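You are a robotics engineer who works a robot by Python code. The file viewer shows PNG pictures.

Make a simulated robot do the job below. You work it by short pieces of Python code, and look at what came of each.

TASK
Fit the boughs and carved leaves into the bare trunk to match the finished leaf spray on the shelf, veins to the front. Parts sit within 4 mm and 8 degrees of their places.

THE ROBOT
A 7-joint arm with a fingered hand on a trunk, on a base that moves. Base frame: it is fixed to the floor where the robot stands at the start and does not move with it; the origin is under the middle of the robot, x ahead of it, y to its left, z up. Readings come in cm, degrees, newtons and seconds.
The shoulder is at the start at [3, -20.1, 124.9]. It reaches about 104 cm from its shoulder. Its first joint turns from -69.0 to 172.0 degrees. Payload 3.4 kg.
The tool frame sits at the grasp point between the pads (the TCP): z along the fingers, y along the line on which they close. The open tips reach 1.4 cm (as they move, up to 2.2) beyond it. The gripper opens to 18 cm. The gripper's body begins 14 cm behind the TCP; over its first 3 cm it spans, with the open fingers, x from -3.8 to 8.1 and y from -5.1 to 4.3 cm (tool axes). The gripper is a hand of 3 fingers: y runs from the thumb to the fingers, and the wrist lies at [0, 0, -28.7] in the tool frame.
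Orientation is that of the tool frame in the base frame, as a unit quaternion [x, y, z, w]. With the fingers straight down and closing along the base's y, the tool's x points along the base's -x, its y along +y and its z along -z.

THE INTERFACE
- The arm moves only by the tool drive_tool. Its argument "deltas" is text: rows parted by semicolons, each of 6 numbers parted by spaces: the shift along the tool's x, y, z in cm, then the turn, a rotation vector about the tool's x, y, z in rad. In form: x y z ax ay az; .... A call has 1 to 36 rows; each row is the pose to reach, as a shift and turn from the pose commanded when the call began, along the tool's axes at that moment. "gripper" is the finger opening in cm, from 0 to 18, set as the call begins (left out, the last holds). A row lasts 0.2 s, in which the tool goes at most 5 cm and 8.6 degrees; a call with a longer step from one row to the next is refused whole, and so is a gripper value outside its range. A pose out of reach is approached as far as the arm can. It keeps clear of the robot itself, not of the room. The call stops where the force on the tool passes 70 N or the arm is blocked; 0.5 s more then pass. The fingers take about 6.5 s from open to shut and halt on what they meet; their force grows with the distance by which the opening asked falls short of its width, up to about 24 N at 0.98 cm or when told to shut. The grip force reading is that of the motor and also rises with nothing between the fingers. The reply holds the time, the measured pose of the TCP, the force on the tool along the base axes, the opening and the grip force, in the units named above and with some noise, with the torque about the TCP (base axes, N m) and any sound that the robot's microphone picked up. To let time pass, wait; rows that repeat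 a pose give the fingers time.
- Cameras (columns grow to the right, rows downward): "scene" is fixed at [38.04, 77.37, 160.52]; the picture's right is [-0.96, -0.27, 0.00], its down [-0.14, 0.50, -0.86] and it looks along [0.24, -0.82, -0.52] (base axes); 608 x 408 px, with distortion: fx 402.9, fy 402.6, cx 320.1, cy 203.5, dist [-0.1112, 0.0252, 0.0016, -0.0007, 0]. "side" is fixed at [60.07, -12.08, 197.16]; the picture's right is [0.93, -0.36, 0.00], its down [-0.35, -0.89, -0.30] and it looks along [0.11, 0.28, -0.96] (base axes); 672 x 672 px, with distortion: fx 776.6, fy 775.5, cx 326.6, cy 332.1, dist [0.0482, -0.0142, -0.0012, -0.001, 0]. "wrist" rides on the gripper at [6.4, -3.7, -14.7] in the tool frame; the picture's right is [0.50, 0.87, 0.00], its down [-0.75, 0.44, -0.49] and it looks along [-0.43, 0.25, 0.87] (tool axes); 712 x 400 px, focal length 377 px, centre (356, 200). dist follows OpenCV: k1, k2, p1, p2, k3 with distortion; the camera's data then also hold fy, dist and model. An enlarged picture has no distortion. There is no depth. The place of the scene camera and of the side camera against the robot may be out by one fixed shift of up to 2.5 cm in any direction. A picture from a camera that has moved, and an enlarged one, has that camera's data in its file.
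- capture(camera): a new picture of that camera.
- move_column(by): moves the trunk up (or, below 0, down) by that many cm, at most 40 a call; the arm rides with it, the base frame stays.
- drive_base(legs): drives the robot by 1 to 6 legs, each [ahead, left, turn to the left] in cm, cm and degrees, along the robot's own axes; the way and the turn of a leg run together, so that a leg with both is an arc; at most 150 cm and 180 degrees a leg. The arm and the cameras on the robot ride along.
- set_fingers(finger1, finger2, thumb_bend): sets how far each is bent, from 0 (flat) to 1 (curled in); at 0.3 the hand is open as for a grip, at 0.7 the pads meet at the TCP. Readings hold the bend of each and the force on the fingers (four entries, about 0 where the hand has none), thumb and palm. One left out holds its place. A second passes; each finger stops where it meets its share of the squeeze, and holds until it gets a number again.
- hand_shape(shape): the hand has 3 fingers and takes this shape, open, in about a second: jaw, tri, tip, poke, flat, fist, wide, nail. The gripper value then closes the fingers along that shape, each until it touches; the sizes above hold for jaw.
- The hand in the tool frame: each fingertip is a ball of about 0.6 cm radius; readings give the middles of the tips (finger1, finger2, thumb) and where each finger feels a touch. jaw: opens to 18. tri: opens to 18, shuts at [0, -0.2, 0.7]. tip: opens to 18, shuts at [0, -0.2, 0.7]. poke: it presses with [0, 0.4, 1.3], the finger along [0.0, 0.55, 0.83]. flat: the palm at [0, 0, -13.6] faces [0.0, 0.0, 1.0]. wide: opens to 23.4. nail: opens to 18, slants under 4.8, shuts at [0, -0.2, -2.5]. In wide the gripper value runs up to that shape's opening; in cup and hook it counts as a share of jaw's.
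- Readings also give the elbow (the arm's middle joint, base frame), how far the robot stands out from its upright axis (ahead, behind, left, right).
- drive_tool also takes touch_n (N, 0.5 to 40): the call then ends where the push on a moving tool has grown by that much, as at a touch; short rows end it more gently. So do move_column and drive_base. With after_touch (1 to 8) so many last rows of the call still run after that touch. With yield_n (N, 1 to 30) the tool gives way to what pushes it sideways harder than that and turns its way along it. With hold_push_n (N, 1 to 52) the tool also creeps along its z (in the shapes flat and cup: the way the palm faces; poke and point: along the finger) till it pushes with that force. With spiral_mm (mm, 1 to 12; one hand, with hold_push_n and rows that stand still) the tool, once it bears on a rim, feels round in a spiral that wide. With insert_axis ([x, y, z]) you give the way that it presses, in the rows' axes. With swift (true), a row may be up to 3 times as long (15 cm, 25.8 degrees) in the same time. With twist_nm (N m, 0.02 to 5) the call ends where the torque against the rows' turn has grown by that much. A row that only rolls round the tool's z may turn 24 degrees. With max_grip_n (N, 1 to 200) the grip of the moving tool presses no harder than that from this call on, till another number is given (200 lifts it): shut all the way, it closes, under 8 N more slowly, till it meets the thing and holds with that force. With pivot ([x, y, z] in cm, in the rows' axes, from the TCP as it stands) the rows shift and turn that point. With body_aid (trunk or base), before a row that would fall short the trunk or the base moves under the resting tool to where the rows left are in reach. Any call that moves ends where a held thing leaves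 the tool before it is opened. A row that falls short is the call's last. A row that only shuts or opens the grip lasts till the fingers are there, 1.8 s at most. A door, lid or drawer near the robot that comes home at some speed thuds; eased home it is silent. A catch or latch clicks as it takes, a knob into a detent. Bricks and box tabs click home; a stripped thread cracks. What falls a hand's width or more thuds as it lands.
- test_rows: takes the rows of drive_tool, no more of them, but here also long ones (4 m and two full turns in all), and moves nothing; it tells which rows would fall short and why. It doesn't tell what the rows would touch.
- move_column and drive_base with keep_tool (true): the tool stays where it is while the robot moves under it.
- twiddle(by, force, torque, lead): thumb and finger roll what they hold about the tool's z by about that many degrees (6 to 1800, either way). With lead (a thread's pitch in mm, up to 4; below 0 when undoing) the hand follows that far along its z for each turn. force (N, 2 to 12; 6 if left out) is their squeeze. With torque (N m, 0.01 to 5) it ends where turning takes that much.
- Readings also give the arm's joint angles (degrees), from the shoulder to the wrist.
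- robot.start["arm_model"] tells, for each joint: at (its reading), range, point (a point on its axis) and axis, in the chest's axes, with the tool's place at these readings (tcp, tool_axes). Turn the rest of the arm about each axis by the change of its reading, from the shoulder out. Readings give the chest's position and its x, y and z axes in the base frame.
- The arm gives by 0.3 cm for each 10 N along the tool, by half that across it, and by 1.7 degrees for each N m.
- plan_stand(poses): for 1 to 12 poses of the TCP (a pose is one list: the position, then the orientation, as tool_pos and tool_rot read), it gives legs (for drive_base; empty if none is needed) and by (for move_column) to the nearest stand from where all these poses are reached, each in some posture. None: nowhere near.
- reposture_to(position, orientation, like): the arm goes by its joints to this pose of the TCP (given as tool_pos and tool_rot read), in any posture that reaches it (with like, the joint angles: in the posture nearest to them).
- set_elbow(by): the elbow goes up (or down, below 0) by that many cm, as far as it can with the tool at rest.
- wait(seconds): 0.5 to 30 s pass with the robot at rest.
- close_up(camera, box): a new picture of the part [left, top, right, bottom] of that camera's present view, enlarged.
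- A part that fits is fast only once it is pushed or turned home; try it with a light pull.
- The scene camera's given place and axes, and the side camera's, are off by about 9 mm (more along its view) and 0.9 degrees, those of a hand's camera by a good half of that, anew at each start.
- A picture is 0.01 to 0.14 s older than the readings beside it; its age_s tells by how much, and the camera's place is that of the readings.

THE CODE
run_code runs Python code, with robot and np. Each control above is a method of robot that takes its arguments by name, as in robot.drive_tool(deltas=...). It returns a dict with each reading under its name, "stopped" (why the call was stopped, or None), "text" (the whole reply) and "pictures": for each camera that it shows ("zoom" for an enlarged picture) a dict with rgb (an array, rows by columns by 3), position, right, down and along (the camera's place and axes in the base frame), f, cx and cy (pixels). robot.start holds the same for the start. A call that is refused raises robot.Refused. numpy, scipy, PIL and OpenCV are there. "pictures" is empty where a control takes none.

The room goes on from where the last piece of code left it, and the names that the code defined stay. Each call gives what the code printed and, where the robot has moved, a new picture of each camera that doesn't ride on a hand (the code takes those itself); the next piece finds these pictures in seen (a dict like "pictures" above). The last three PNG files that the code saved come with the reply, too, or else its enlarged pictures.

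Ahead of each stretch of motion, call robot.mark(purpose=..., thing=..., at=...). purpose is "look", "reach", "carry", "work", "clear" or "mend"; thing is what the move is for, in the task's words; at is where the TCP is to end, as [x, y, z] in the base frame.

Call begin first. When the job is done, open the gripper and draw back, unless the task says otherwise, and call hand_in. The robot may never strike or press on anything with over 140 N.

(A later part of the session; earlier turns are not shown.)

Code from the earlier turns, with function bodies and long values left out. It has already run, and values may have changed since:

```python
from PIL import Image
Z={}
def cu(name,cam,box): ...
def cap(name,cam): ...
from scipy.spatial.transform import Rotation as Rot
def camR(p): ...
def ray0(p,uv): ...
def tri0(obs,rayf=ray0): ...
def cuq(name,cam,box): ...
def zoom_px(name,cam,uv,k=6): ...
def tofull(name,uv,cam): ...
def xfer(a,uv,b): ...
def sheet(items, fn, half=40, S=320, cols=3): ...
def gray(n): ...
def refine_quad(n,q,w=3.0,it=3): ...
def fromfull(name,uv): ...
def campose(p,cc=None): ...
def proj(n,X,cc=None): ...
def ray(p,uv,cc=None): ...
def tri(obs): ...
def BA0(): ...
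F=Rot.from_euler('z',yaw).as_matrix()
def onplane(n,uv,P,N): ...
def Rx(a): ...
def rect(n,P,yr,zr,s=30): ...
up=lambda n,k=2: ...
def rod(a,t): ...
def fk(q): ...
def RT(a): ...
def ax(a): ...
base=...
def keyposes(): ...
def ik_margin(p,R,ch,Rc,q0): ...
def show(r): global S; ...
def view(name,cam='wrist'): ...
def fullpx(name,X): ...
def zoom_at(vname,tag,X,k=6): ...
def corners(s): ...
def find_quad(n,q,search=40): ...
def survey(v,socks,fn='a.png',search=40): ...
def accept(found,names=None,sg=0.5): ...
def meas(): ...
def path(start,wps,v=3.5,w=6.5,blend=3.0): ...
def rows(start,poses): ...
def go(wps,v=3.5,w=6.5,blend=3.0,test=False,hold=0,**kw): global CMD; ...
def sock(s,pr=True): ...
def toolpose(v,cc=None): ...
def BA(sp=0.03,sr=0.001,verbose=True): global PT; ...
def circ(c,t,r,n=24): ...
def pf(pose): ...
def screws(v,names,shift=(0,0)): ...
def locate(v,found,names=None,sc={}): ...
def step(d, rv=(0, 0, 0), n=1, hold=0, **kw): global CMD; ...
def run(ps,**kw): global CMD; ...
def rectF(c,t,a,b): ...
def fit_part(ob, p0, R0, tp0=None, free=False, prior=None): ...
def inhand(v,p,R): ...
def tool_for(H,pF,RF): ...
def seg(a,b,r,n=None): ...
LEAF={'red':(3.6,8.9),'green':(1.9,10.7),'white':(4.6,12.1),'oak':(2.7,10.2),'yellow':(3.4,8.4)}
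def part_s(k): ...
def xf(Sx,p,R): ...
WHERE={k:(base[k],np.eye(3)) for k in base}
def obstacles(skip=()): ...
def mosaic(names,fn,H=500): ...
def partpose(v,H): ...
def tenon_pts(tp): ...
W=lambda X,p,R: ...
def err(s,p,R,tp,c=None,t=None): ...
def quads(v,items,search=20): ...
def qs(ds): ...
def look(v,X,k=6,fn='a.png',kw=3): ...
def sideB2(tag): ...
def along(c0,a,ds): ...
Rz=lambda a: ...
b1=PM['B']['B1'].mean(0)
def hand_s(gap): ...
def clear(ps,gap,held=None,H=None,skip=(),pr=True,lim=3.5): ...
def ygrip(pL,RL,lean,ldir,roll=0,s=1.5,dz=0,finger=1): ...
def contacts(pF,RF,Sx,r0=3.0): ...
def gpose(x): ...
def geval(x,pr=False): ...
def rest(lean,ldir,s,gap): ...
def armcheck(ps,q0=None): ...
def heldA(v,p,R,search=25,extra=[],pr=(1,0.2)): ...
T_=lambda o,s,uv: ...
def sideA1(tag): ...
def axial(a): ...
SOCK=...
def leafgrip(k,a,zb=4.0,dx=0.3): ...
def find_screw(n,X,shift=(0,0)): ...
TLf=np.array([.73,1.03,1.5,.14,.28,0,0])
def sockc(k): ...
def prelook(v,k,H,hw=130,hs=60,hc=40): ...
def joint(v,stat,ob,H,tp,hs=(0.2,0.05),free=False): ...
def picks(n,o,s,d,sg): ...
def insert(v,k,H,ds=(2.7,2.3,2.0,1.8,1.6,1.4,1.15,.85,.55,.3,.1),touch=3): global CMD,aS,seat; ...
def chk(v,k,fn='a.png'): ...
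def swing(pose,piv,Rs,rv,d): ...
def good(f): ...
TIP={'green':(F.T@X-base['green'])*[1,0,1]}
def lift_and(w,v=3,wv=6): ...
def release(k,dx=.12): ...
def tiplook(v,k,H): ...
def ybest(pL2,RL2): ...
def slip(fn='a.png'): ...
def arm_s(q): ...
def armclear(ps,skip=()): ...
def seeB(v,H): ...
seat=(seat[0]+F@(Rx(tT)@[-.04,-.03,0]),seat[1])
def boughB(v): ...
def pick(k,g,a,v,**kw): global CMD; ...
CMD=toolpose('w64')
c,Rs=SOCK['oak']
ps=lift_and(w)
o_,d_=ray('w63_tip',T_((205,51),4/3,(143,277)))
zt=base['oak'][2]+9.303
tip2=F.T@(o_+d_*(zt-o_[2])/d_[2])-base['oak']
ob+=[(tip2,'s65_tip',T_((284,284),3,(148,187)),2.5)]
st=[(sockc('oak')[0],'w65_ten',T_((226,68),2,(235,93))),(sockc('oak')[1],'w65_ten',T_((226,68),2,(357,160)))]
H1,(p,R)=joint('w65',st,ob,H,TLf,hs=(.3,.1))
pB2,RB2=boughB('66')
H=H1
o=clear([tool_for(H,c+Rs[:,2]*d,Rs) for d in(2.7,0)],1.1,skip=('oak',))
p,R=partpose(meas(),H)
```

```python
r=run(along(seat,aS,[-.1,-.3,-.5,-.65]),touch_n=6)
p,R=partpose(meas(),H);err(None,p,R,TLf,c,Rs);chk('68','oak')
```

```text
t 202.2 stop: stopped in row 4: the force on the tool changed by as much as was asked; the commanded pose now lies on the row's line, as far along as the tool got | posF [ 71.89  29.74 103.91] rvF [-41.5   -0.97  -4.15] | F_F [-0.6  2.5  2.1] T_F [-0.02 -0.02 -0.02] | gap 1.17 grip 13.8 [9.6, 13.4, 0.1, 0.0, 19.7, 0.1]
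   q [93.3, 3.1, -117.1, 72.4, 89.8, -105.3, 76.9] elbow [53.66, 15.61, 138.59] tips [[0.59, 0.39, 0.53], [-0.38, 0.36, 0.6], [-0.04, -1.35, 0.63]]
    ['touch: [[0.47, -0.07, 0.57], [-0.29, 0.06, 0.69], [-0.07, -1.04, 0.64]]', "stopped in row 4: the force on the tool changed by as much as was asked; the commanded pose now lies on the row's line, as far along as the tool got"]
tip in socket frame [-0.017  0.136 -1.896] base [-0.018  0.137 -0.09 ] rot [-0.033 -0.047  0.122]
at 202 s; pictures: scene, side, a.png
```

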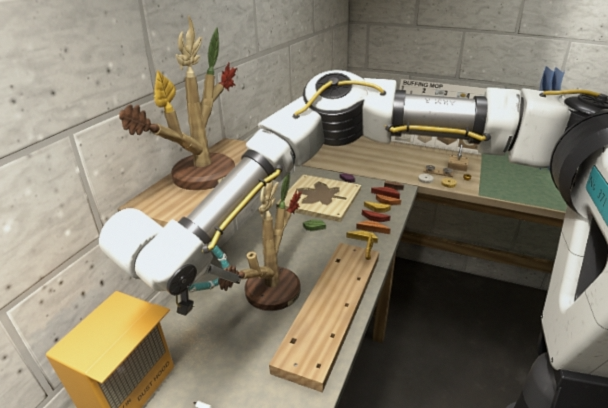

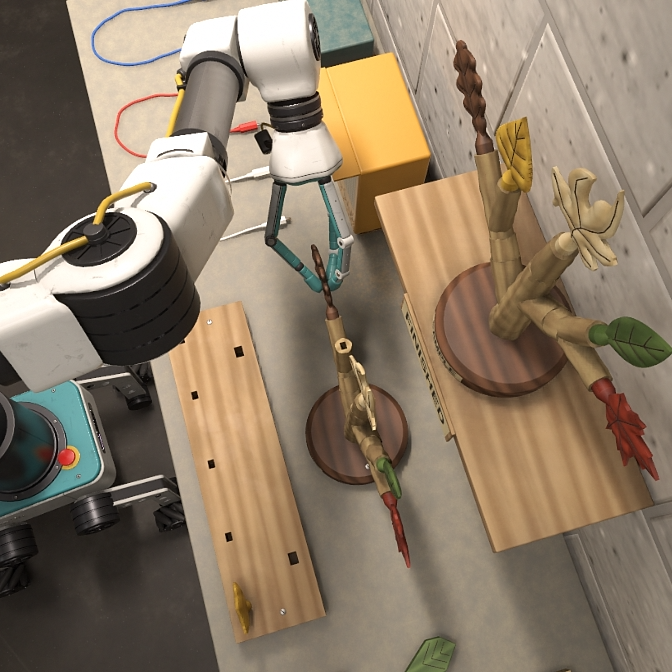

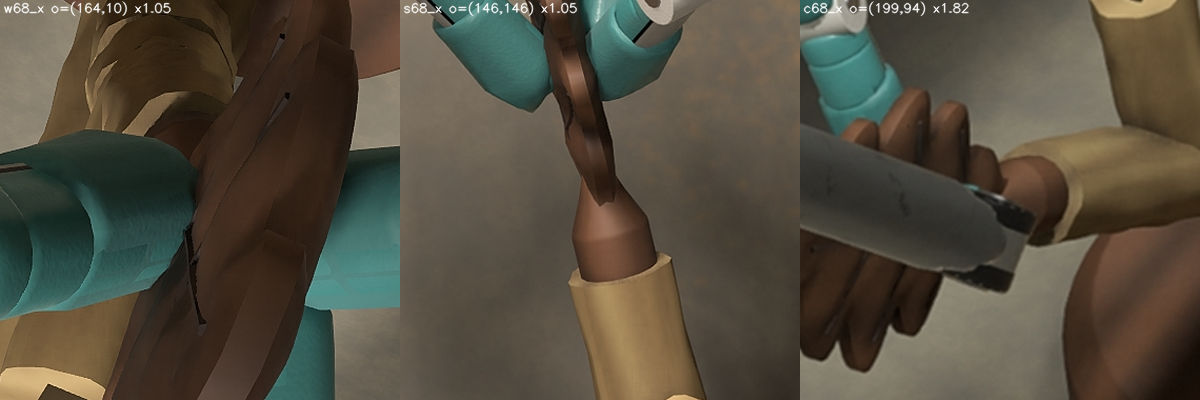

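```python
WHERE['oak']=SOCK['oak'];cY,RY=SOCK['yellow'];print(LEAF)
for a in (-20,-10,0,10,20):
    gY=leafgrip('yellow',a,4.0);Ht=(RT(a).T@(F@base['yellow']-F@gY),RT(a).T@F)
    print(a);pp=[tool_for(Ht,cY+RY[:,2]*d,RY) for d in(3,0)]
    clear(pp,1.0,'yellow',Ht);pe=pp[-1];clear([(pe[0]-pe[1][:,2]*d,pe[1]) for d in(0,2,4,6)],3.6);armclear(pp);armclear([(F@gY,RT(a))])
```

```text
{'red': (3.6, 8.9), 'green': (1.9, 10.7), 'white': (4.6, 12.1), 'oak': (2.7, 10.2), 'yellow': (3.4, 8.4)}
-20
2 rows {('hand', 'B'): (2.82, 1), ('hand', 'white'): (1.3, 1), ('hand', 'shelf'): (2.58, 0), ('hand', 'label'): (2.07, 1), ('part', 'B'): (-1.47, 1), ('part', 'white'): (2.06, 0), ('part', 'oak'): (1.66, 1)}
4 rows {('hand', 'B'): (2.93, 0), ('hand', 'white'): (1.03, 3), ('hand', 'oak'): (3.37, 0), ('hand', 'shelf'): (2.21, 1), ('hand', 'label'): (1.71, 0), ('hand', 'mbase'): (3.42, 2)}
arm {} [ 95.  48. -99. 100.  98. -76.  57.] [ 66.1  20.7 136.5   5.2]
arm {} [  93.   92. -118.  113.  100.  -59.   20.] [ 49.   -9.2 122.2   5.2]
-10
2 rows {('hand', 'B'): (2.98, 1), ('hand', 'white'): (1.64, 1), ('hand', 'shelf'): (2.58, 1), ('hand', 'label'): (2.08, 1), ('part', 'B'): (-1.47, 1), ('part', 'white'): (2.06, 0), ('part', 'oak'): (1.66, 1)}
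4 rows {('hand', 'B'): (3.27, 0), ('hand', 'white'): (1.63, 1), ('hand', 'oak'): (3.14, 0), ('hand', 'shelf'): (2.21, 0), ('hand', 'label'): (1.71, 0), ('hand', 'mbase'): (3.42, 1)}
arm {} [  98.   42. -102.  100.   94.  -82.   62.] [ 65.7  25.3 136.3   5.2]
arm {} [  92.   91. -118.  120.   85.  -62.   34.] [ 47.6  -4.7 122.3   5.2]
0
2 rows {('hand', 'B'): (3.08, 1), ('hand', 'white'): (2.22, 1), ('hand', 'shelf'): (2.58, 1), ('hand', 'label'): (2.08, 1), ('part', 'B'): (-1.47, 1), ('part', 'white'): (2.06, 0), ('part', 'oak'): (1.66, 1)}
4 rows {('hand', 'B'): (3.46, 0), ('hand', 'white'): (2.1, 0), ('hand', 'oak'): (2.91, 0), ('hand', 'shelf'): (2.22, 0), ('hand', 'label'): (1.72, 0), ('hand', 'mbase'): (3.43, 1)}
arm {} [  99.   36. -106.   98.   91.  -88.   66.] [ 65.5  29.9 135.3   5.2]
arm {} [  91.   88. -119.  125.   73.  -67.   46.] [ 46.4  -0.4 121.8   5.2]
10
2 rows {('hand', 'B'): (3.03, 1), ('hand', 'white'): (3.05, 1), ('hand', 'oak'): (3.41, 1), ('hand', 'shelf'): (2.59, 1), ('hand', 'label'): (2.09, 1), ('part', 'B'): (-1.47, 1), ('part', 'white'): (2.06, 0), ('part', 'oak'): (1.66, 1)}
4 rows {('hand', 'B'): (3.37, 0), ('hand', 'white'): (2.69, 0), ('hand', 'oak'): (2.7, 0), ('hand', 'shelf'): (2.22, 0), ('hand', 'label'): (1.72, 0), ('hand', 'mbase'): (3.42, 0)}
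arm {} [ 100.   29. -110.   95.   90.  -94.   70.] [ 65.4  34.4 133.6   5.2]
arm {} [  91.   83. -122.  128.   64.  -74.   57.] [ 45.7   3.7 120.7   5.2]
20
2 rows {('hand', 'B'): (2.87, 1), ('hand', 'oak'): (2.89, 1), ('hand', 'shelf'): (2.59, 1), ('hand', 'label'): (2.11, 1), ('part', 'B'): (-1.47, 1), ('part', 'white'): (2.06, 0), ('part', 'oak'): (1.66, 1)}
4 rows {('hand', 'B'): (3.04, 0), ('hand', 'white'): (3.31, 0), ('hand', 'oak'): (2.42, 0), ('hand', 'shelf'): (2.23, 0), ('hand', 'label'): (1.73, 0), ('hand', 'mbase'): (3.43, 0)}
arm {} [ 101.   22. -115.   91.   90.  -98.   72.] [ 65.3  38.7 131.1   5.2]
arm {} [  91.   76. -126.  130.   57.  -82.   67.] [ 45.1   7.5 119.1   5.2]
at 202 s; pictures: none, as the robot has not moved
```

```python
release('oak');chk('69','oak')
aY=0;g=leafgrip('yellow',aY,4.0)
p0,R0=CMD
w=[(p0-R0[:,2]*7.5+F@[-.8,0,0],R0),(F@np.array([65.5,33,110.5]),RT(36)),(F@(g+[1.5,5,9.5]),RT(4)),(F@(g+[.2,0,6.0]),RT(aY))]
ps=path(CMD,w,v=3.3,w=6,blend=2)
clear(ps,3.6);armclear(ps);print(robot.test_rows(deltas=rows(CMD,ps))['text'])
for i in range(7): clear([ps[i]],3.6)
```

```text
t 204.0 stop: None | posF [ 71.99  29.66 103.99] rvF [-41.51  -0.97  -3.98] | F_F [ 0.1 -0.6 -0.3] T_F [ 0.   -0.01  0.01] | gap 3.68 grip 0.0 [0.0, 0.0, 0.1, 0.0, 0.0, 0.1]
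   q [93.3, 3.0, -117.1, 72.1, 89.7, -105.4, 76.7] elbow [53.64, 15.83, 138.47] tips [[2.02, 1.23, 0.73], [-2.13, 1.15, 0.63], [-0.06, -2.5, 0.71]]
20 rows {('hand', 'oak'): (0.45, 1), ('hand', 'yellow'): (1.43, 19), ('hand', 'shelf'): (2.36, 0), ('hand', 'hood'): (2.37, 0)}
arm {} [ 113.   91. -130.  128.   79.  -77.   45.] [ 46.8  -0.3 127.8   5.2]
every row is in reach
fingertips at the last pose, as now bent (base frame): [[52.1, -7.8, 98.4], [51.7, -11.8, 98.4], [48.2, -9.4, 98.4]]
1 rows {('hand', 'oak'): (0.56, 0), ('hand', 'shelf'): (2.36, 0), ('hand', 'hood'): (2.37, 0)}
1 rows {('hand', 'oak'): (0.45, 0), ('hand', 'shelf'): (2.55, 0), ('hand', 'hood'): (2.55, 0)}
1 rows {('hand', 'oak'): (0.67, 0), ('hand', 'shelf'): (3.2, 0)}
1 rows {('hand', 'oak'): (1.18, 0)}
1 rows {('hand', 'oak'): (2.78, 0)}
1 rows {}
1 rows {}
at 204 s; pictures: scene, side, a.png
```

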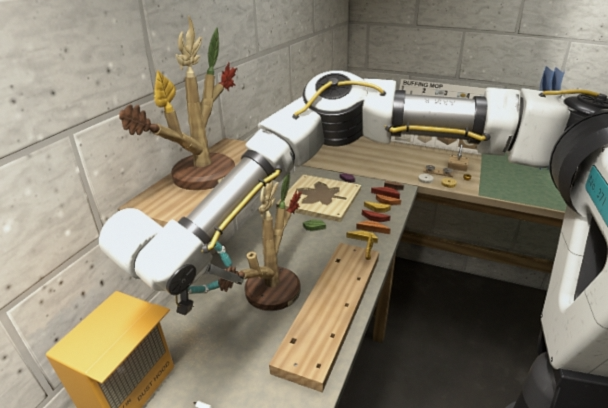

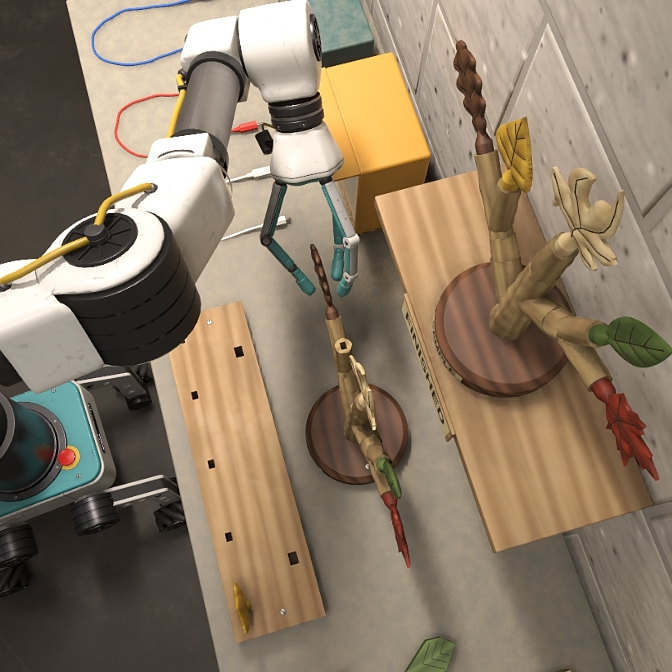

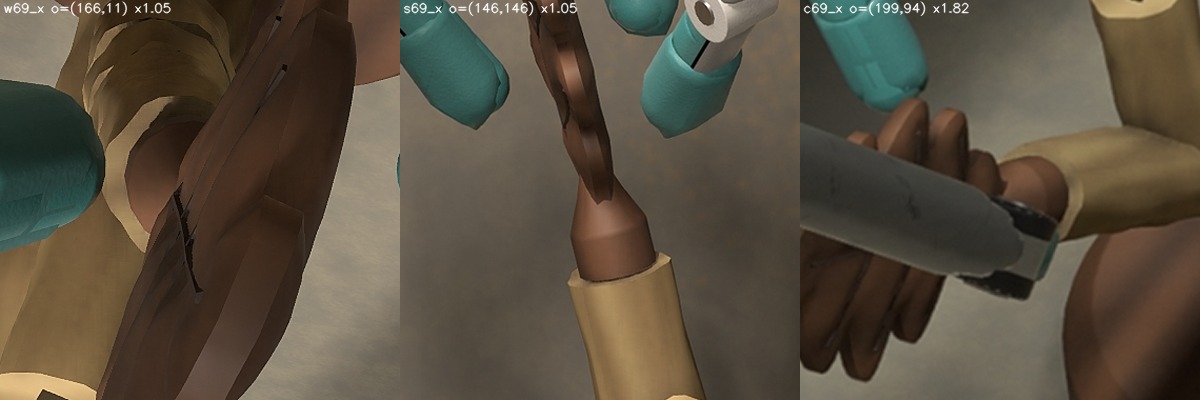

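```python
w[0]=(p0-R0[:,2]*7.5+F@[-.2,0,0],R0)
ps=path(CMD,w,v=3.3,w=6,blend=2);o=clear(ps,3.6)
assert o[('hand','oak')][0]>0.44
robot.mark(purpose='reach',thing='yellow leaf',at=list(F@g))
r=run(ps)
v='w70';view(v)
f=quads(v,[(s,corners(s)) for s in('RA','RB')],25);sc=screws(v,['sA','sB','sL','sR'])
CMD=locate(v,good(f),sc=sc)
Image.fromarray(Z[v]['rgb']).save('a.png')
view('c70','scene');view('s70','side')
X2=F@(base['yellow']+TIP['yellow']);its=[]
for cam,h in zip('wc',(150,50)):
    n=zoom_at(cam+'70','tipy',X2)
    if n: its.append((n,proj(n,X2),proj(n,X2),h))
sheet(its,'b.png',S=400,cols=2)
mosaic([zoom_at(cam+'70','oak',F@(c+Rs[:,2]*2),5) for cam in 'sc'],'c.png',500)
```

```text
20 rows {('hand', 'oak'): (0.59, 0), ('hand', 'yellow'): (1.43, 19), ('hand', 'shelf'): (2.3, 0), ('hand', 'hood'): (2.35, 0)}
t 208.5 stop: None | posF [51.56 -4.95 99.02] rvF [-0.32 -0.18 -0.07] | F_F [ 0.2  0.4 -0.1] T_F [ 0.02 -0.01  0.  ] | gap 3.7 grip 0.1 [0.1, 0.1, 0.1, 0.0, 0.1, 0.0]
   q [104.9, 90.4, -122.3, 129.6, 77.9, -76.9, 46.3] elbow [18.26, -23.92, 137.04] tips [[2.02, 1.23, 0.73], [-2.13, 1.15, 0.63], [-0.06, -2.5, 0.71]]
w70_RB shift [ 6. -2.] shape 3.1 sc 68
sB shift [ 7.2 -2.3]
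sR shift [13.  -6.6]
locate w70 cost 2.0 [-0.033 -0.068 -0.045] [-0.022  0.007 -0.057] -> (array([51.51 , -4.899, 99.066]), array([-0.26, -0.19, -0.01]))
at 209 s; pictures: scene, side, a.png, b.png, c.png
```

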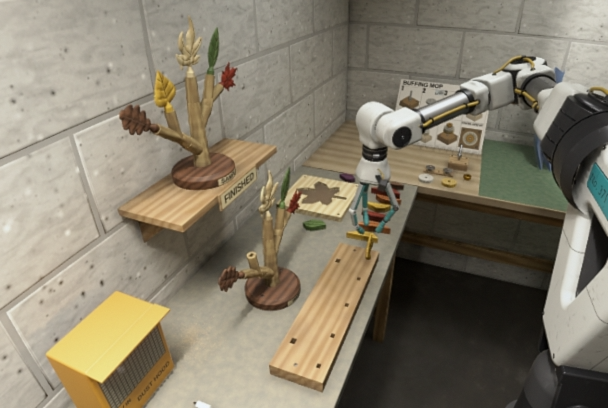

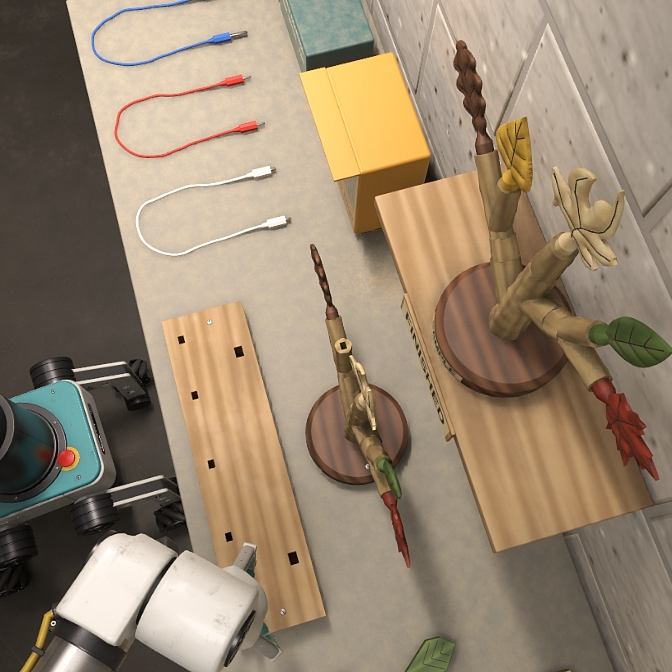

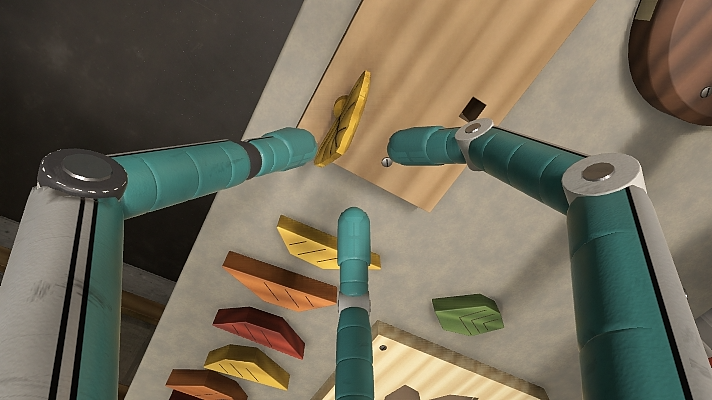

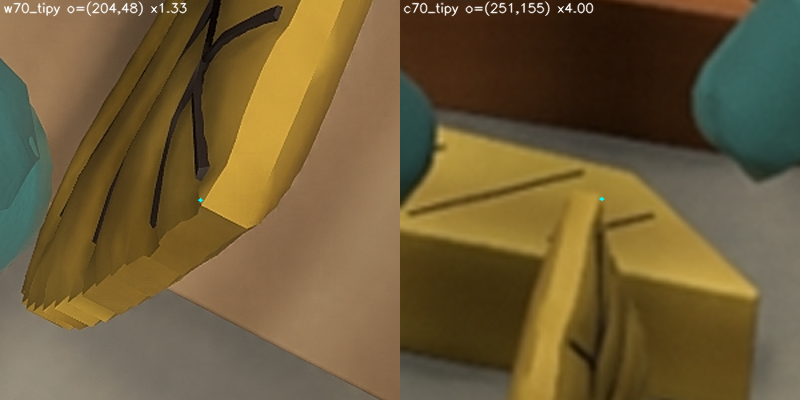

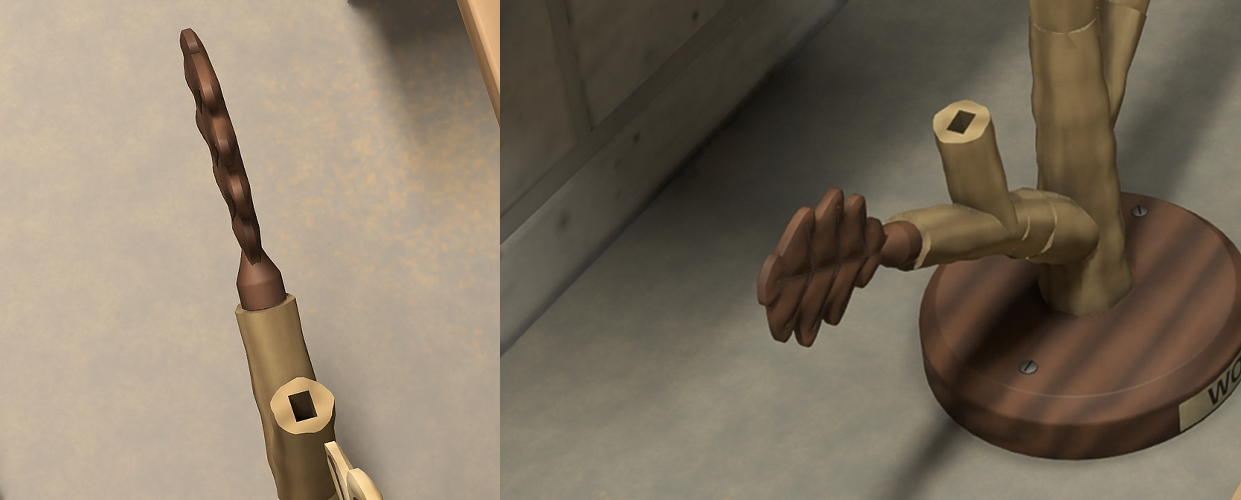

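```python
H=pick('yellow',g,aY,'71');print(H)
CMD=toolpose('w71');c,Rs=SOCK['yellow']
w=[(CMD[0]+[0,0,6],CMD[1]),tool_for(H,np.array([64.5,20.0,106.0]),Rx(9)),tool_for(H,c+Rs[:,2]*3.8+[-2.0,0,0],Rx(10.5)),tool_for(H,c+Rs[:,2]*3.0,Rs)]
ps=lift_and(w)
clear(ps[4:],1.0,'yellow',H);armclear(ps);print(len(ps),robot.test_rows(deltas=rows(CMD,ps))['text'])
for q in ps[-5:]: clear([q],1.0,'yellow',H)
```

```text
t 210.2 stop: None | posF [51.18 -5.04 93.07] rvF [0.32 0.01 0.09] | F_F [-0.5 -0.5  0.1] T_F [0.02 0.01 0.01] | gap 3.7 grip 0.0 [0.0, 0.1, 0.1, 0.1, 0.0, 0.0]
   q [98.0, 87.6, -125.8, 126.0, 72.9, -67.7, 47.3] elbow [19.62, -23.34, 136.8] tips [[2.02, 1.23, 0.73], [-2.13, 1.15, 0.63], [-0.06, -2.5, 0.71]]
    ["joints allow a turn about the tool's z of: [120.0, -210.0]"]
t 212.7 stop: None | posF [51.18 -5.05 93.06] rvF [ 0.25 -0.07  0.09] | F_F [-0.3  0.2  0. ] T_F [ 0.02 -0.03 -0.03] | gap 0.92 grip 14.0 [12.7, 14.8, 0.0, 0.0, 16.2, 0.0]
   q [98.0, 87.6, -125.8, 126.0, 72.8, -67.6, 47.4] elbow [19.62, -23.34, 136.8] tips [[0.45, 0.48, 0.61], [-0.31, 0.49, 0.57], [-0.08, -1.23, 0.73]]
    ['mean force: [0.02, 0.0, 0.04]', 'touch: [[0.25, 0.19, 0.58], [-0.23, 0.12, 0.69], [0.02, -0.91, 0.73]]']
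w71_RB shift [-8.9 -0.9] shape 4.2 sc 69
sB shift [-5.8 -2.3]
locate w71 cost 4.6 [ 0.048 -0.031 -0.012] [ 0.056 -0.029  0.063] -> (array([51.231, -5.083, 93.138]), array([ 0.11, -0.03, -0.05]))
(array([ 0.076, -0.304,  4.758]), array([[ 0.001,  1.   ,  0.002],
       [ 1.   , -0.001,  0.001],
       [ 0.001,  0.002, -1.   ]]))
16 rows {('hand', 'white'): (1.6, 12), ('hand', 'shelf'): (2.61, 15), ('hand', 'label'): (2.19, 15), ('part', 'B'): (0.33, 15), ('part', 'white'): (2.06, 15), ('part', 'oak'): (3.09, 15), ('part', 'rack'): (2.36, 0)}
arm {} [ 104.   33. -109.   96.   96.  -88.   66.] [ 65.5  30.4 138.3   5.2]
20 every row is in reach
fingertips at the last pose, as now bent (base frame): [[73.9, 16.2, 109.9], [73.8, 15.4, 110.0], [72.1, 15.9, 109.9]]
1 rows {('hand', 'white'): (2.56, 0)}
1 rows {('hand', 'white'): (1.6, 0)}
1 rows {('hand', 'white'): (1.7, 0), ('part', 'B'): (1.96, 0), ('part', 'white'): (2.77, 0)}
1 rows {('hand', 'white'): (2.48, 0), ('hand', 'shelf'): (3.26, 0), ('hand', 'label'): (2.88, 0), ('part', 'B'): (0.7, 0), ('part', 'white'): (2.12, 0), ('part', 'oak'): (3.3, 0)}
1 rows {('hand', 'white'): (2.73, 0), ('hand', 'shelf'): (2.61, 0), ('hand', 'label'): (2.19, 0), ('part', 'B'): (0.33, 0), ('part', 'white'): (2.06, 0), ('part', 'oak'): (3.09, 0)}
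at 213 s; pictures: scene, side, a.png
```

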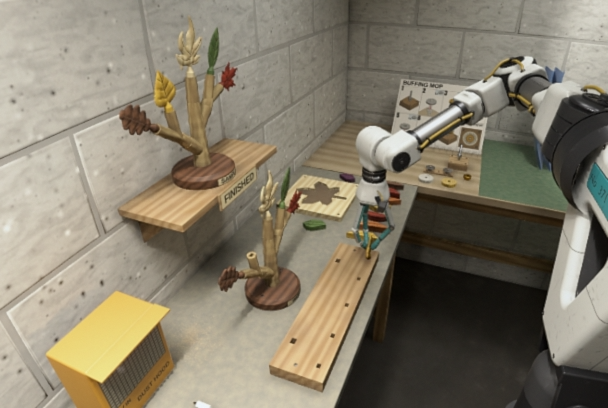

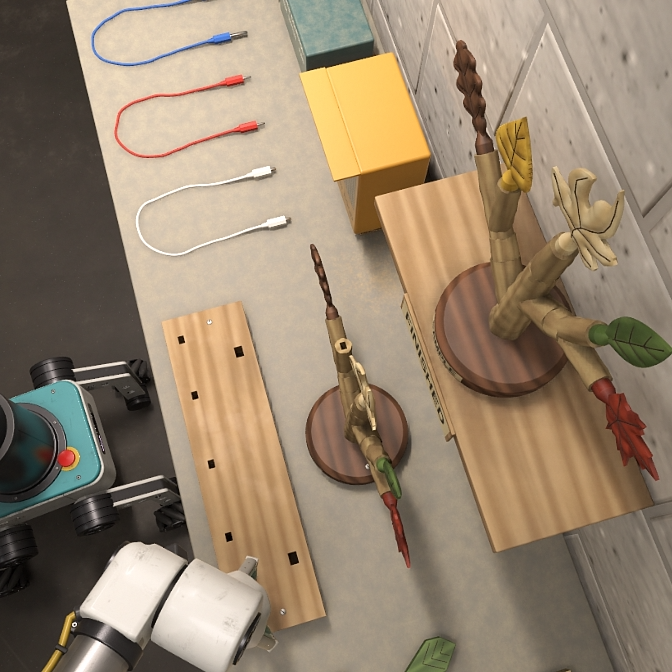

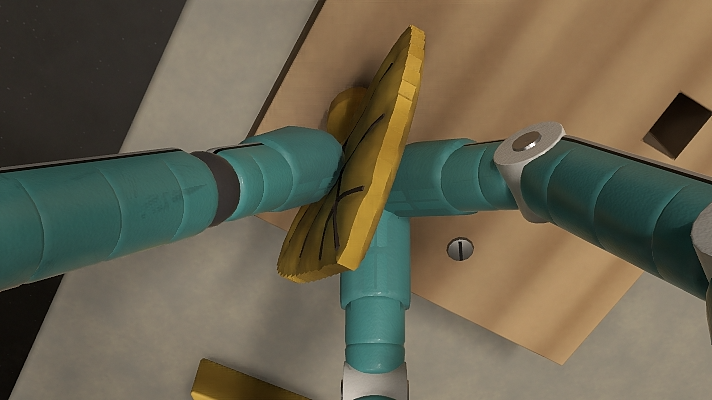

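```python
w=[(CMD[0]+[0,0,6],CMD[1]),tool_for(H,np.array([63.8,21.8,106.3]),Rx(10)),tool_for(H,c+Rs[:,2]*3.9+[-2.0,.5,0],Rx(10.7)),tool_for(H,c+Rs[:,2]*3.0,Rs)]
ps=lift_and(w);o=clear(ps[4:],1.0,'yellow',H);assert o[('hand','white')][0]>2
robot.mark(purpose='carry',thing='yellow leaf',at=list(tool_for(H,c,Rs)[0]))
r=run(ps)
prelook('72','yellow',H);tiplook('72','yellow',H)
```

```text
16 rows {('hand', 'white'): (2.46, 13), ('hand', 'shelf'): (2.61, 15), ('hand', 'label'): (2.19, 15), ('part', 'B'): (0.33, 15), ('part', 'white'): (2.06, 15), ('part', 'oak'): (3.09, 15), ('part', 'rack'): (2.44, 0)}
t 217.3 stop: None | posF [ 71.65  22.22 110.54] rvF [-10.47  -0.23  -0.25] | F_F [0.5 1.  0.1] T_F [ 0.01 -0.02  0.01] | gap 1.0 grip 14.3 [11.6, 14.6, 0.1, 0.0, 19.1, 0.0]
   q [103.8, 34.9, -107.6, 98.5, 95.3, -88.6, 67.1] elbow [47.71, -4.56, 144.73] tips [[0.53, 0.29, 0.59], [-0.43, 0.3, 0.56], [-0.04, -1.26, 0.73]]
    ['touch: [[0.4, 0.09, 0.62], [-0.28, 0.05, 0.67], [-0.02, -0.93, 0.68]]']
at 217 s; pictures: scene, side, a.png, b.png, c.png
```

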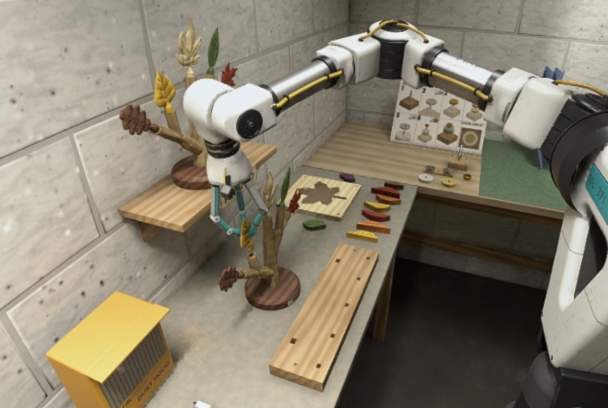

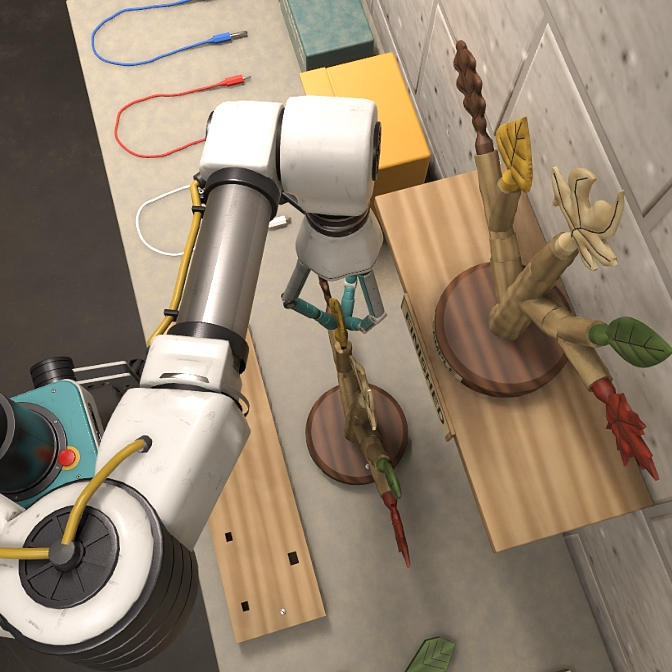

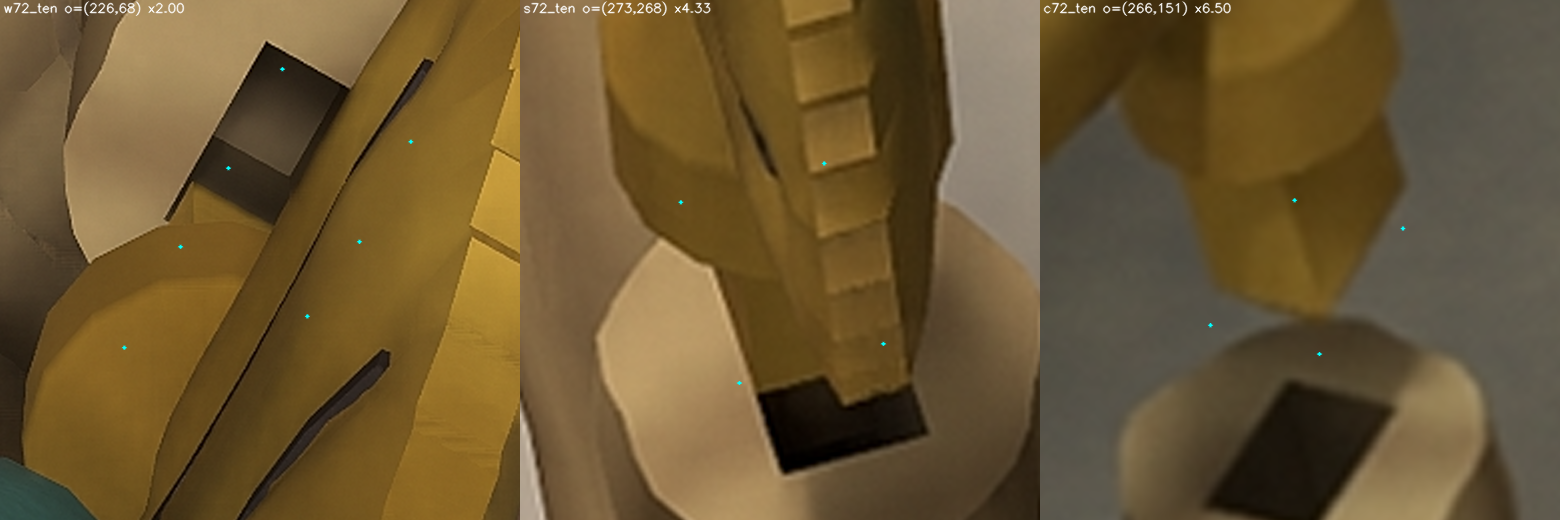

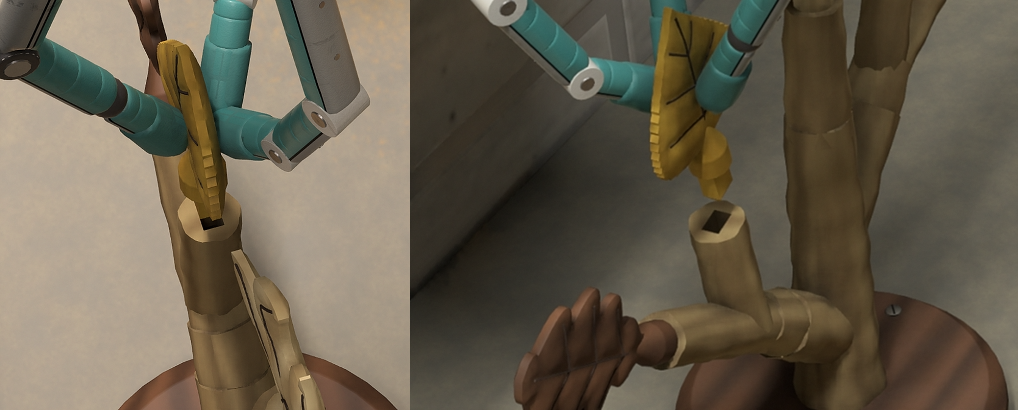

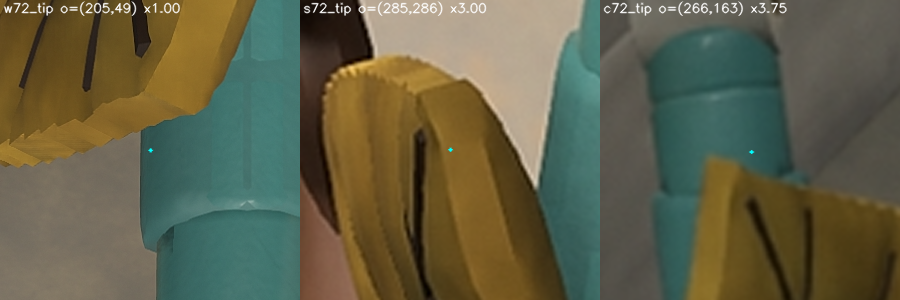

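```python
ob=picks('w72_ten',(226,68),2,dict(t0=(193,180),e0=(193,222)),1.0)
ob+=picks('s72_ten',(273,268),520/120,dict(t3=(237,392)),.7)
ob+=picks('c72_ten',(266,151),6.5,dict(t0=(290,312),t1=(175,283),t3=(366,183),e0=(243,190),e1=(142,178),e3=(346,110)),.7)
ob+=[(TIP['yellow'],'w72_tip',T_((205,49),1,(143,92)),5),(TIP['yellow'],'s72_tip',T_((285,286),3,(121,93)),1.5),(TIP['yellow'],'c72_tip',T_((266,163),3.75,(138,164)),2)]
st=[(sockc('yellow')[0],'w72_ten',T_((226,68),2,(266,42))),(sockc('yellow')[3],'w72_ten',T_((226,68),2,(165,218)))]
H1,(p,R)=joint('w72',st,ob,H,TLf,hs=(.3,.1));err(None,p,R,TLf,c,Rs)
print('socket side',(proj('s72_ten',sockc('yellow'))-(273,268))*520/120,'seen c3 (262,474) c2 (409,434)')
print('socket scene',(proj('c72_ten',sockc('yellow'))-(266,151))*6.5,'seen c2 (247,378) c3 (357,407) c1 (165,504)')
```

```text
joint cost 5.8 max 1.6 tool (array([ 71.628,  22.214, 110.545]), array([-10.51,  -0.25,  -0.2 ])) dH [-0.018 -0.127 -0.144] [-0.668 -2.907 -1.721] sd [0.123 0.144 0.794] 
tip in socket frame [-0.175 -0.355  1.218] base [-0.197 -0.266  3.022] rot [-2.838 -0.661  1.471]
socket side [[197.769 293.592]
 [344.25  253.244]
 [405.491 436.884]
 [258.318 477.553]] seen c3 (262,474) c2 (409,434)
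socket scene [[277.907 534.882]
 [165.667 505.236]
 [251.02  375.762]
 [362.587 404.848]] seen c2 (247,378) c3 (357,407) c1 (165,504)
at 217 s; pictures: none, as the robot has not moved
```

```python
H=H1
o=clear([tool_for(H,c+Rs[:,2]*d,Rs) for d in(2.7,0)],1.1,skip=('yellow',))
assert min(v[0] for v in o.values())>1
r=insert('w72','yellow',H,ds=(2.8,2.5,2.25,2.0,1.8,1.6,1.4,1.15,.85,.55,.3,.1))
p,R=partpose(meas(),H);err(None,p,R,TLf,c,Rs);chk('73','yellow')
```

```text
2 rows {('hand', 'B'): (2.97, 1), ('hand', 'white'): (1.89, 1), ('hand', 'shelf'): (2.18, 0), ('hand', 'label'): (1.98, 1)}
t 220.2 stop: None | posF [ 71.89  21.94 107.68] rvF [-7.89  0.37 -1.79] | F_F [0.4 0.2 0.7] T_F [-0.02  0.01  0.02] | gap 0.93 grip 13.9 [11.2, 14.0, 0.0, 0.1, 19.1, 0.0]
   q [100.9, 36.3, -107.4, 97.7, 94.2, -85.5, 67.0] elbow [47.6, -5.32, 143.1] tips [[0.65, 0.32, 0.62], [-0.43, 0.3, 0.56], [-0.04, -1.26, 0.73]]
    ['touch: [[0.51, 0.04, 0.75], [-0.29, -0.03, 0.76], [0.08, -0.99, 0.75]]']
tip in socket frame [-0.005  0.207 -1.638] base [-0.002  0.214  0.169] rot [-0.216  0.1   -0.054]
at 220 s; pictures: scene, side, a.png
```

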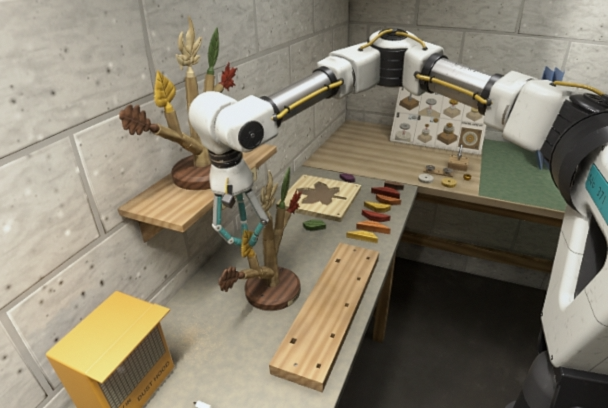

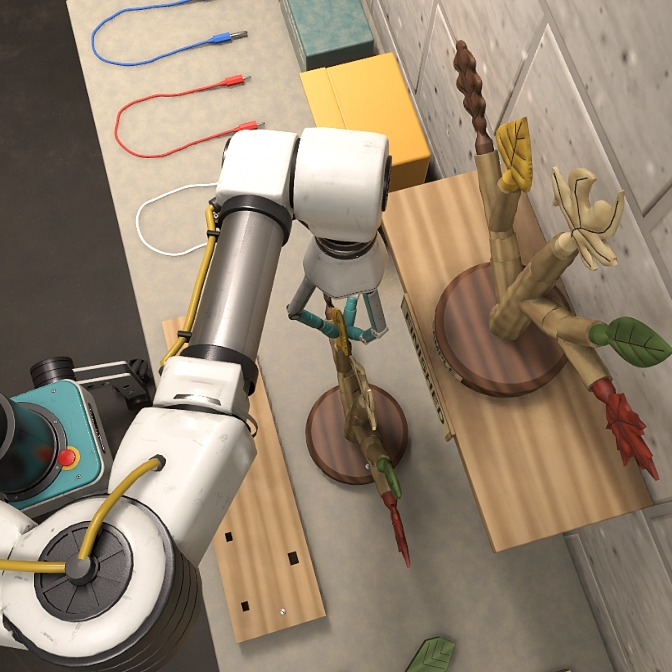

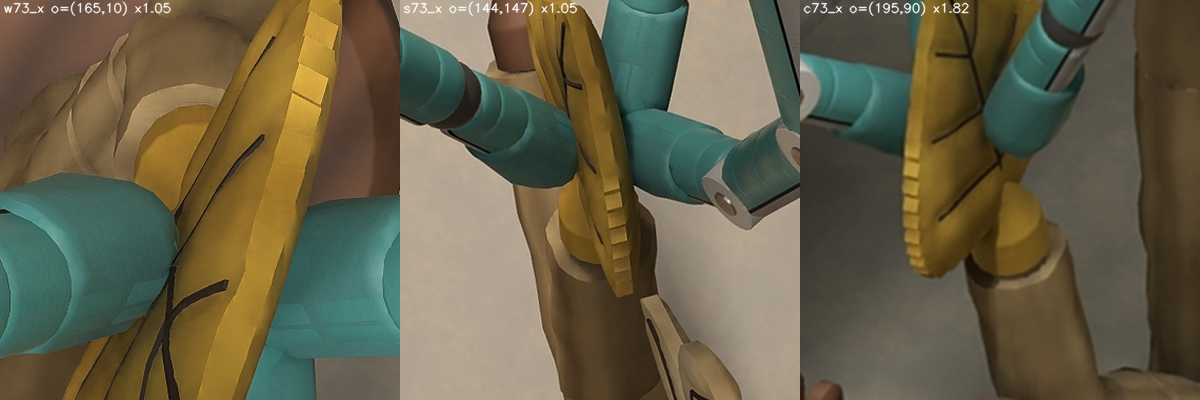

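```python
seat=(seat[0]-F@Rs[:,1]*.1,seat[1])
r=run(along(seat,aS,[-.1,-.3,-.5,-.7]),touch_n=6)
p,R=partpose(meas(),H);err(None,p,R,TLf,c,Rs);chk('74','yellow')
```

```text
t 221.7 stop: stopped in row 4: the force on the tool changed by as much as was asked; the commanded pose now lies on the row's line, as far along as the tool got | posF [ 71.85  21.75 107.53] rvF [-7.82  0.46 -1.63] | F_F [-0.1 -0.   1.8] T_F [0.05 0.03 0.01] | gap 0.94 grip 13.9 [11.6, 13.7, 0.0, 0.2, 19.2, 0.0]
   q [100.5, 36.4, -107.3, 97.5, 93.9, -85.5, 66.7] elbow [47.49, -5.28, 142.75] tips [[0.65, 0.32, 0.62], [-0.43, 0.3, 0.56], [-0.04, -1.26, 0.73]]
    ['touch: [[0.38, 0.13, 0.69], [-0.3, -0.06, 0.72], [-0.13, -0.99, 0.73]]', "stopped in row 4: the force on the tool changed by as much as was asked; the commanded pose now lies on the row's line, as far along as the tool got"]
tip in socket frame [-0.048  0.062 -1.818] base [-0.043  0.066 -0.012] rot [-0.137  0.164  0.116]
at 222 s; pictures: scene, side, a.png
```

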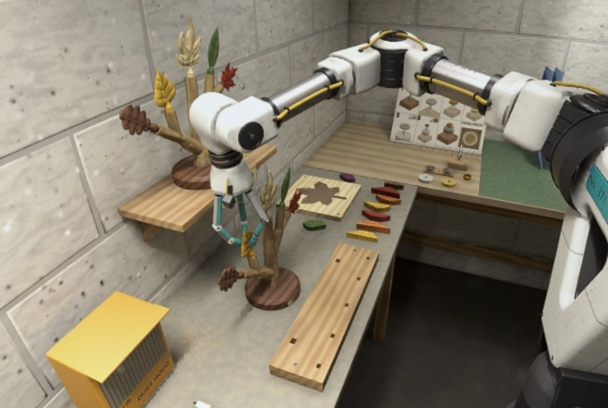

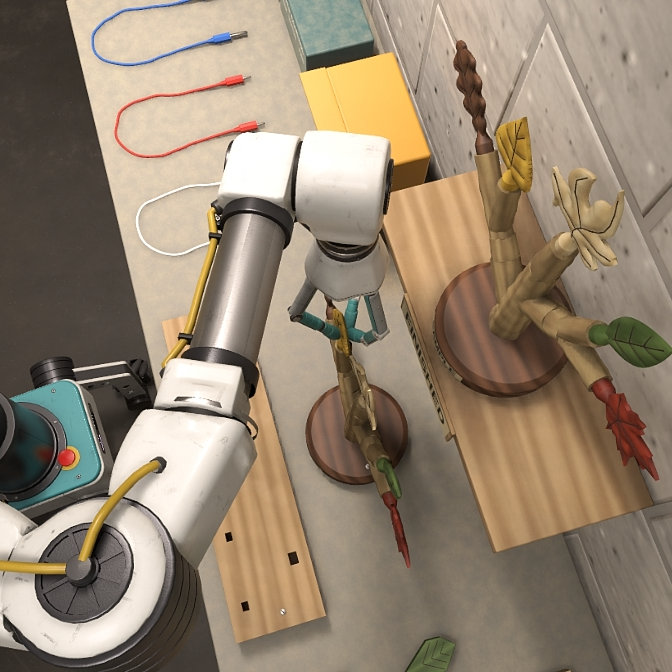

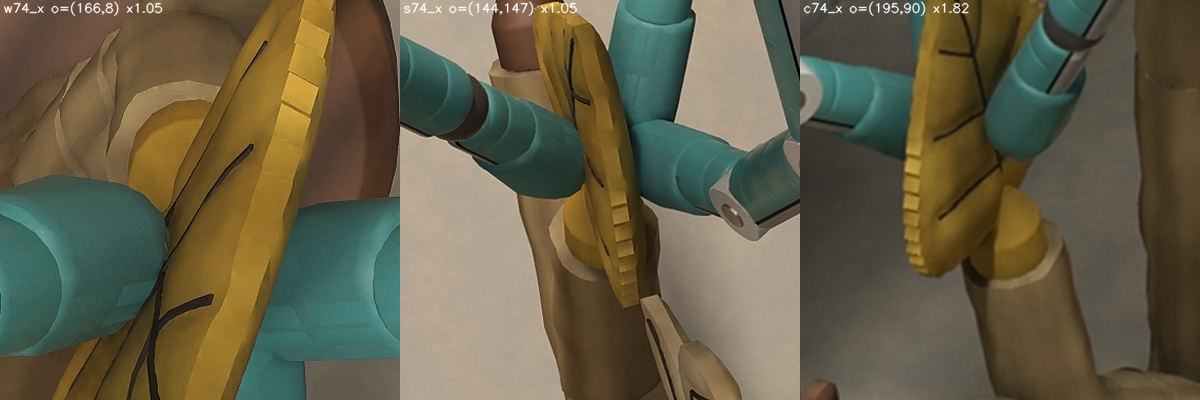

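```python
release('yellow');chk('75','yellow')
p0,R0=CMD
Rf=F@Rot.from_rotvec([0,-np.radians(35),0]).as_matrix()@F.T@RT(0)
w=[(p0-R0[:,2]*6.5+F@[-.3,0,0],R0),(F@np.array([64.5,22.5,116.5]),R0),(F@np.array([53,13,118]),Rf)]
ps=path(CMD,w,v=3,w=6,blend=1.5)
clear(ps,3.6);armclear(ps);print(robot.test_rows(deltas=rows(CMD,ps))['text']);print(F.T@Rf[:,2])
for i in range(7): clear([ps[i]],3.6)
```

```text
t 223.8 stop: None | posF [ 71.93  21.79 107.5 ] rvF [-7.73  0.54 -1.7 ] | F_F [0.1 0.6 0.1] T_F [ 0.   -0.01  0.02] | gap 3.6 grip 0.1 [0.0, 0.1, 0.0, 0.0, 0.0, 0.0]
   q [100.5, 36.4, -107.3, 97.4, 93.9, -85.5, 66.7] elbow [47.49, -5.28, 142.75] tips [[2.07, 1.22, 0.72], [-2.12, 1.28, 0.73], [0.03, -2.41, 0.71]]
13 rows {('hand', 'white'): (1.98, 0), ('hand', 'yellow'): (0.58, 1), ('hand', 'shelf'): (1.73, 0), ('hand', 'label'): (1.55, 0), ('hand', 'mbase'): (3.25, 0)}
arm {} [  41.   56.  -22.  144.   67. -115.   65.] [ 42.4  14.3 142.6   5.2]
would fall short: row 10, 11, 12, 13 (row 10: joint 4 at its end (1 is at the shoulder); short by 1.9 cm and 4.0 degrees; another posture of the arm reaches the last pose; with body_aid the robot looks for a place from which the rows are in reach)
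fingertips at the last pose, as now bent (base frame): [[55.5, 10.1, 118.0], [55.1, 5.9, 118.0], [52.4, 8.3, 115.9]]
[ 0.574 -0.    -0.819]
1 rows {('hand', 'white'): (1.98, 0), ('hand', 'yellow'): (0.65, 0), ('hand', 'shelf'): (1.73, 0), ('hand', 'label'): (1.55, 0), ('hand', 'mbase'): (3.25, 0)}
1 rows {('hand', 'white'): (2.04, 0), ('hand', 'yellow'): (0.58, 0), ('hand', 'shelf'): (1.81, 0), ('hand', 'label'): (1.67, 0), ('hand', 'mbase'): (3.33, 0)}
1 rows {('hand', 'white'): (2.41, 0), ('hand', 'yellow'): (1.23, 0), ('hand', 'shelf'): (2.86, 0), ('hand', 'label'): (2.68, 0)}
1 rows {('hand', 'white'): (2.22, 0), ('hand', 'yellow'): (1.99, 0)}
1 rows {('hand', 'white'): (3.39, 0)}
1 rows {}
1 rows {}
at 224 s; pictures: scene, side, a.png
```

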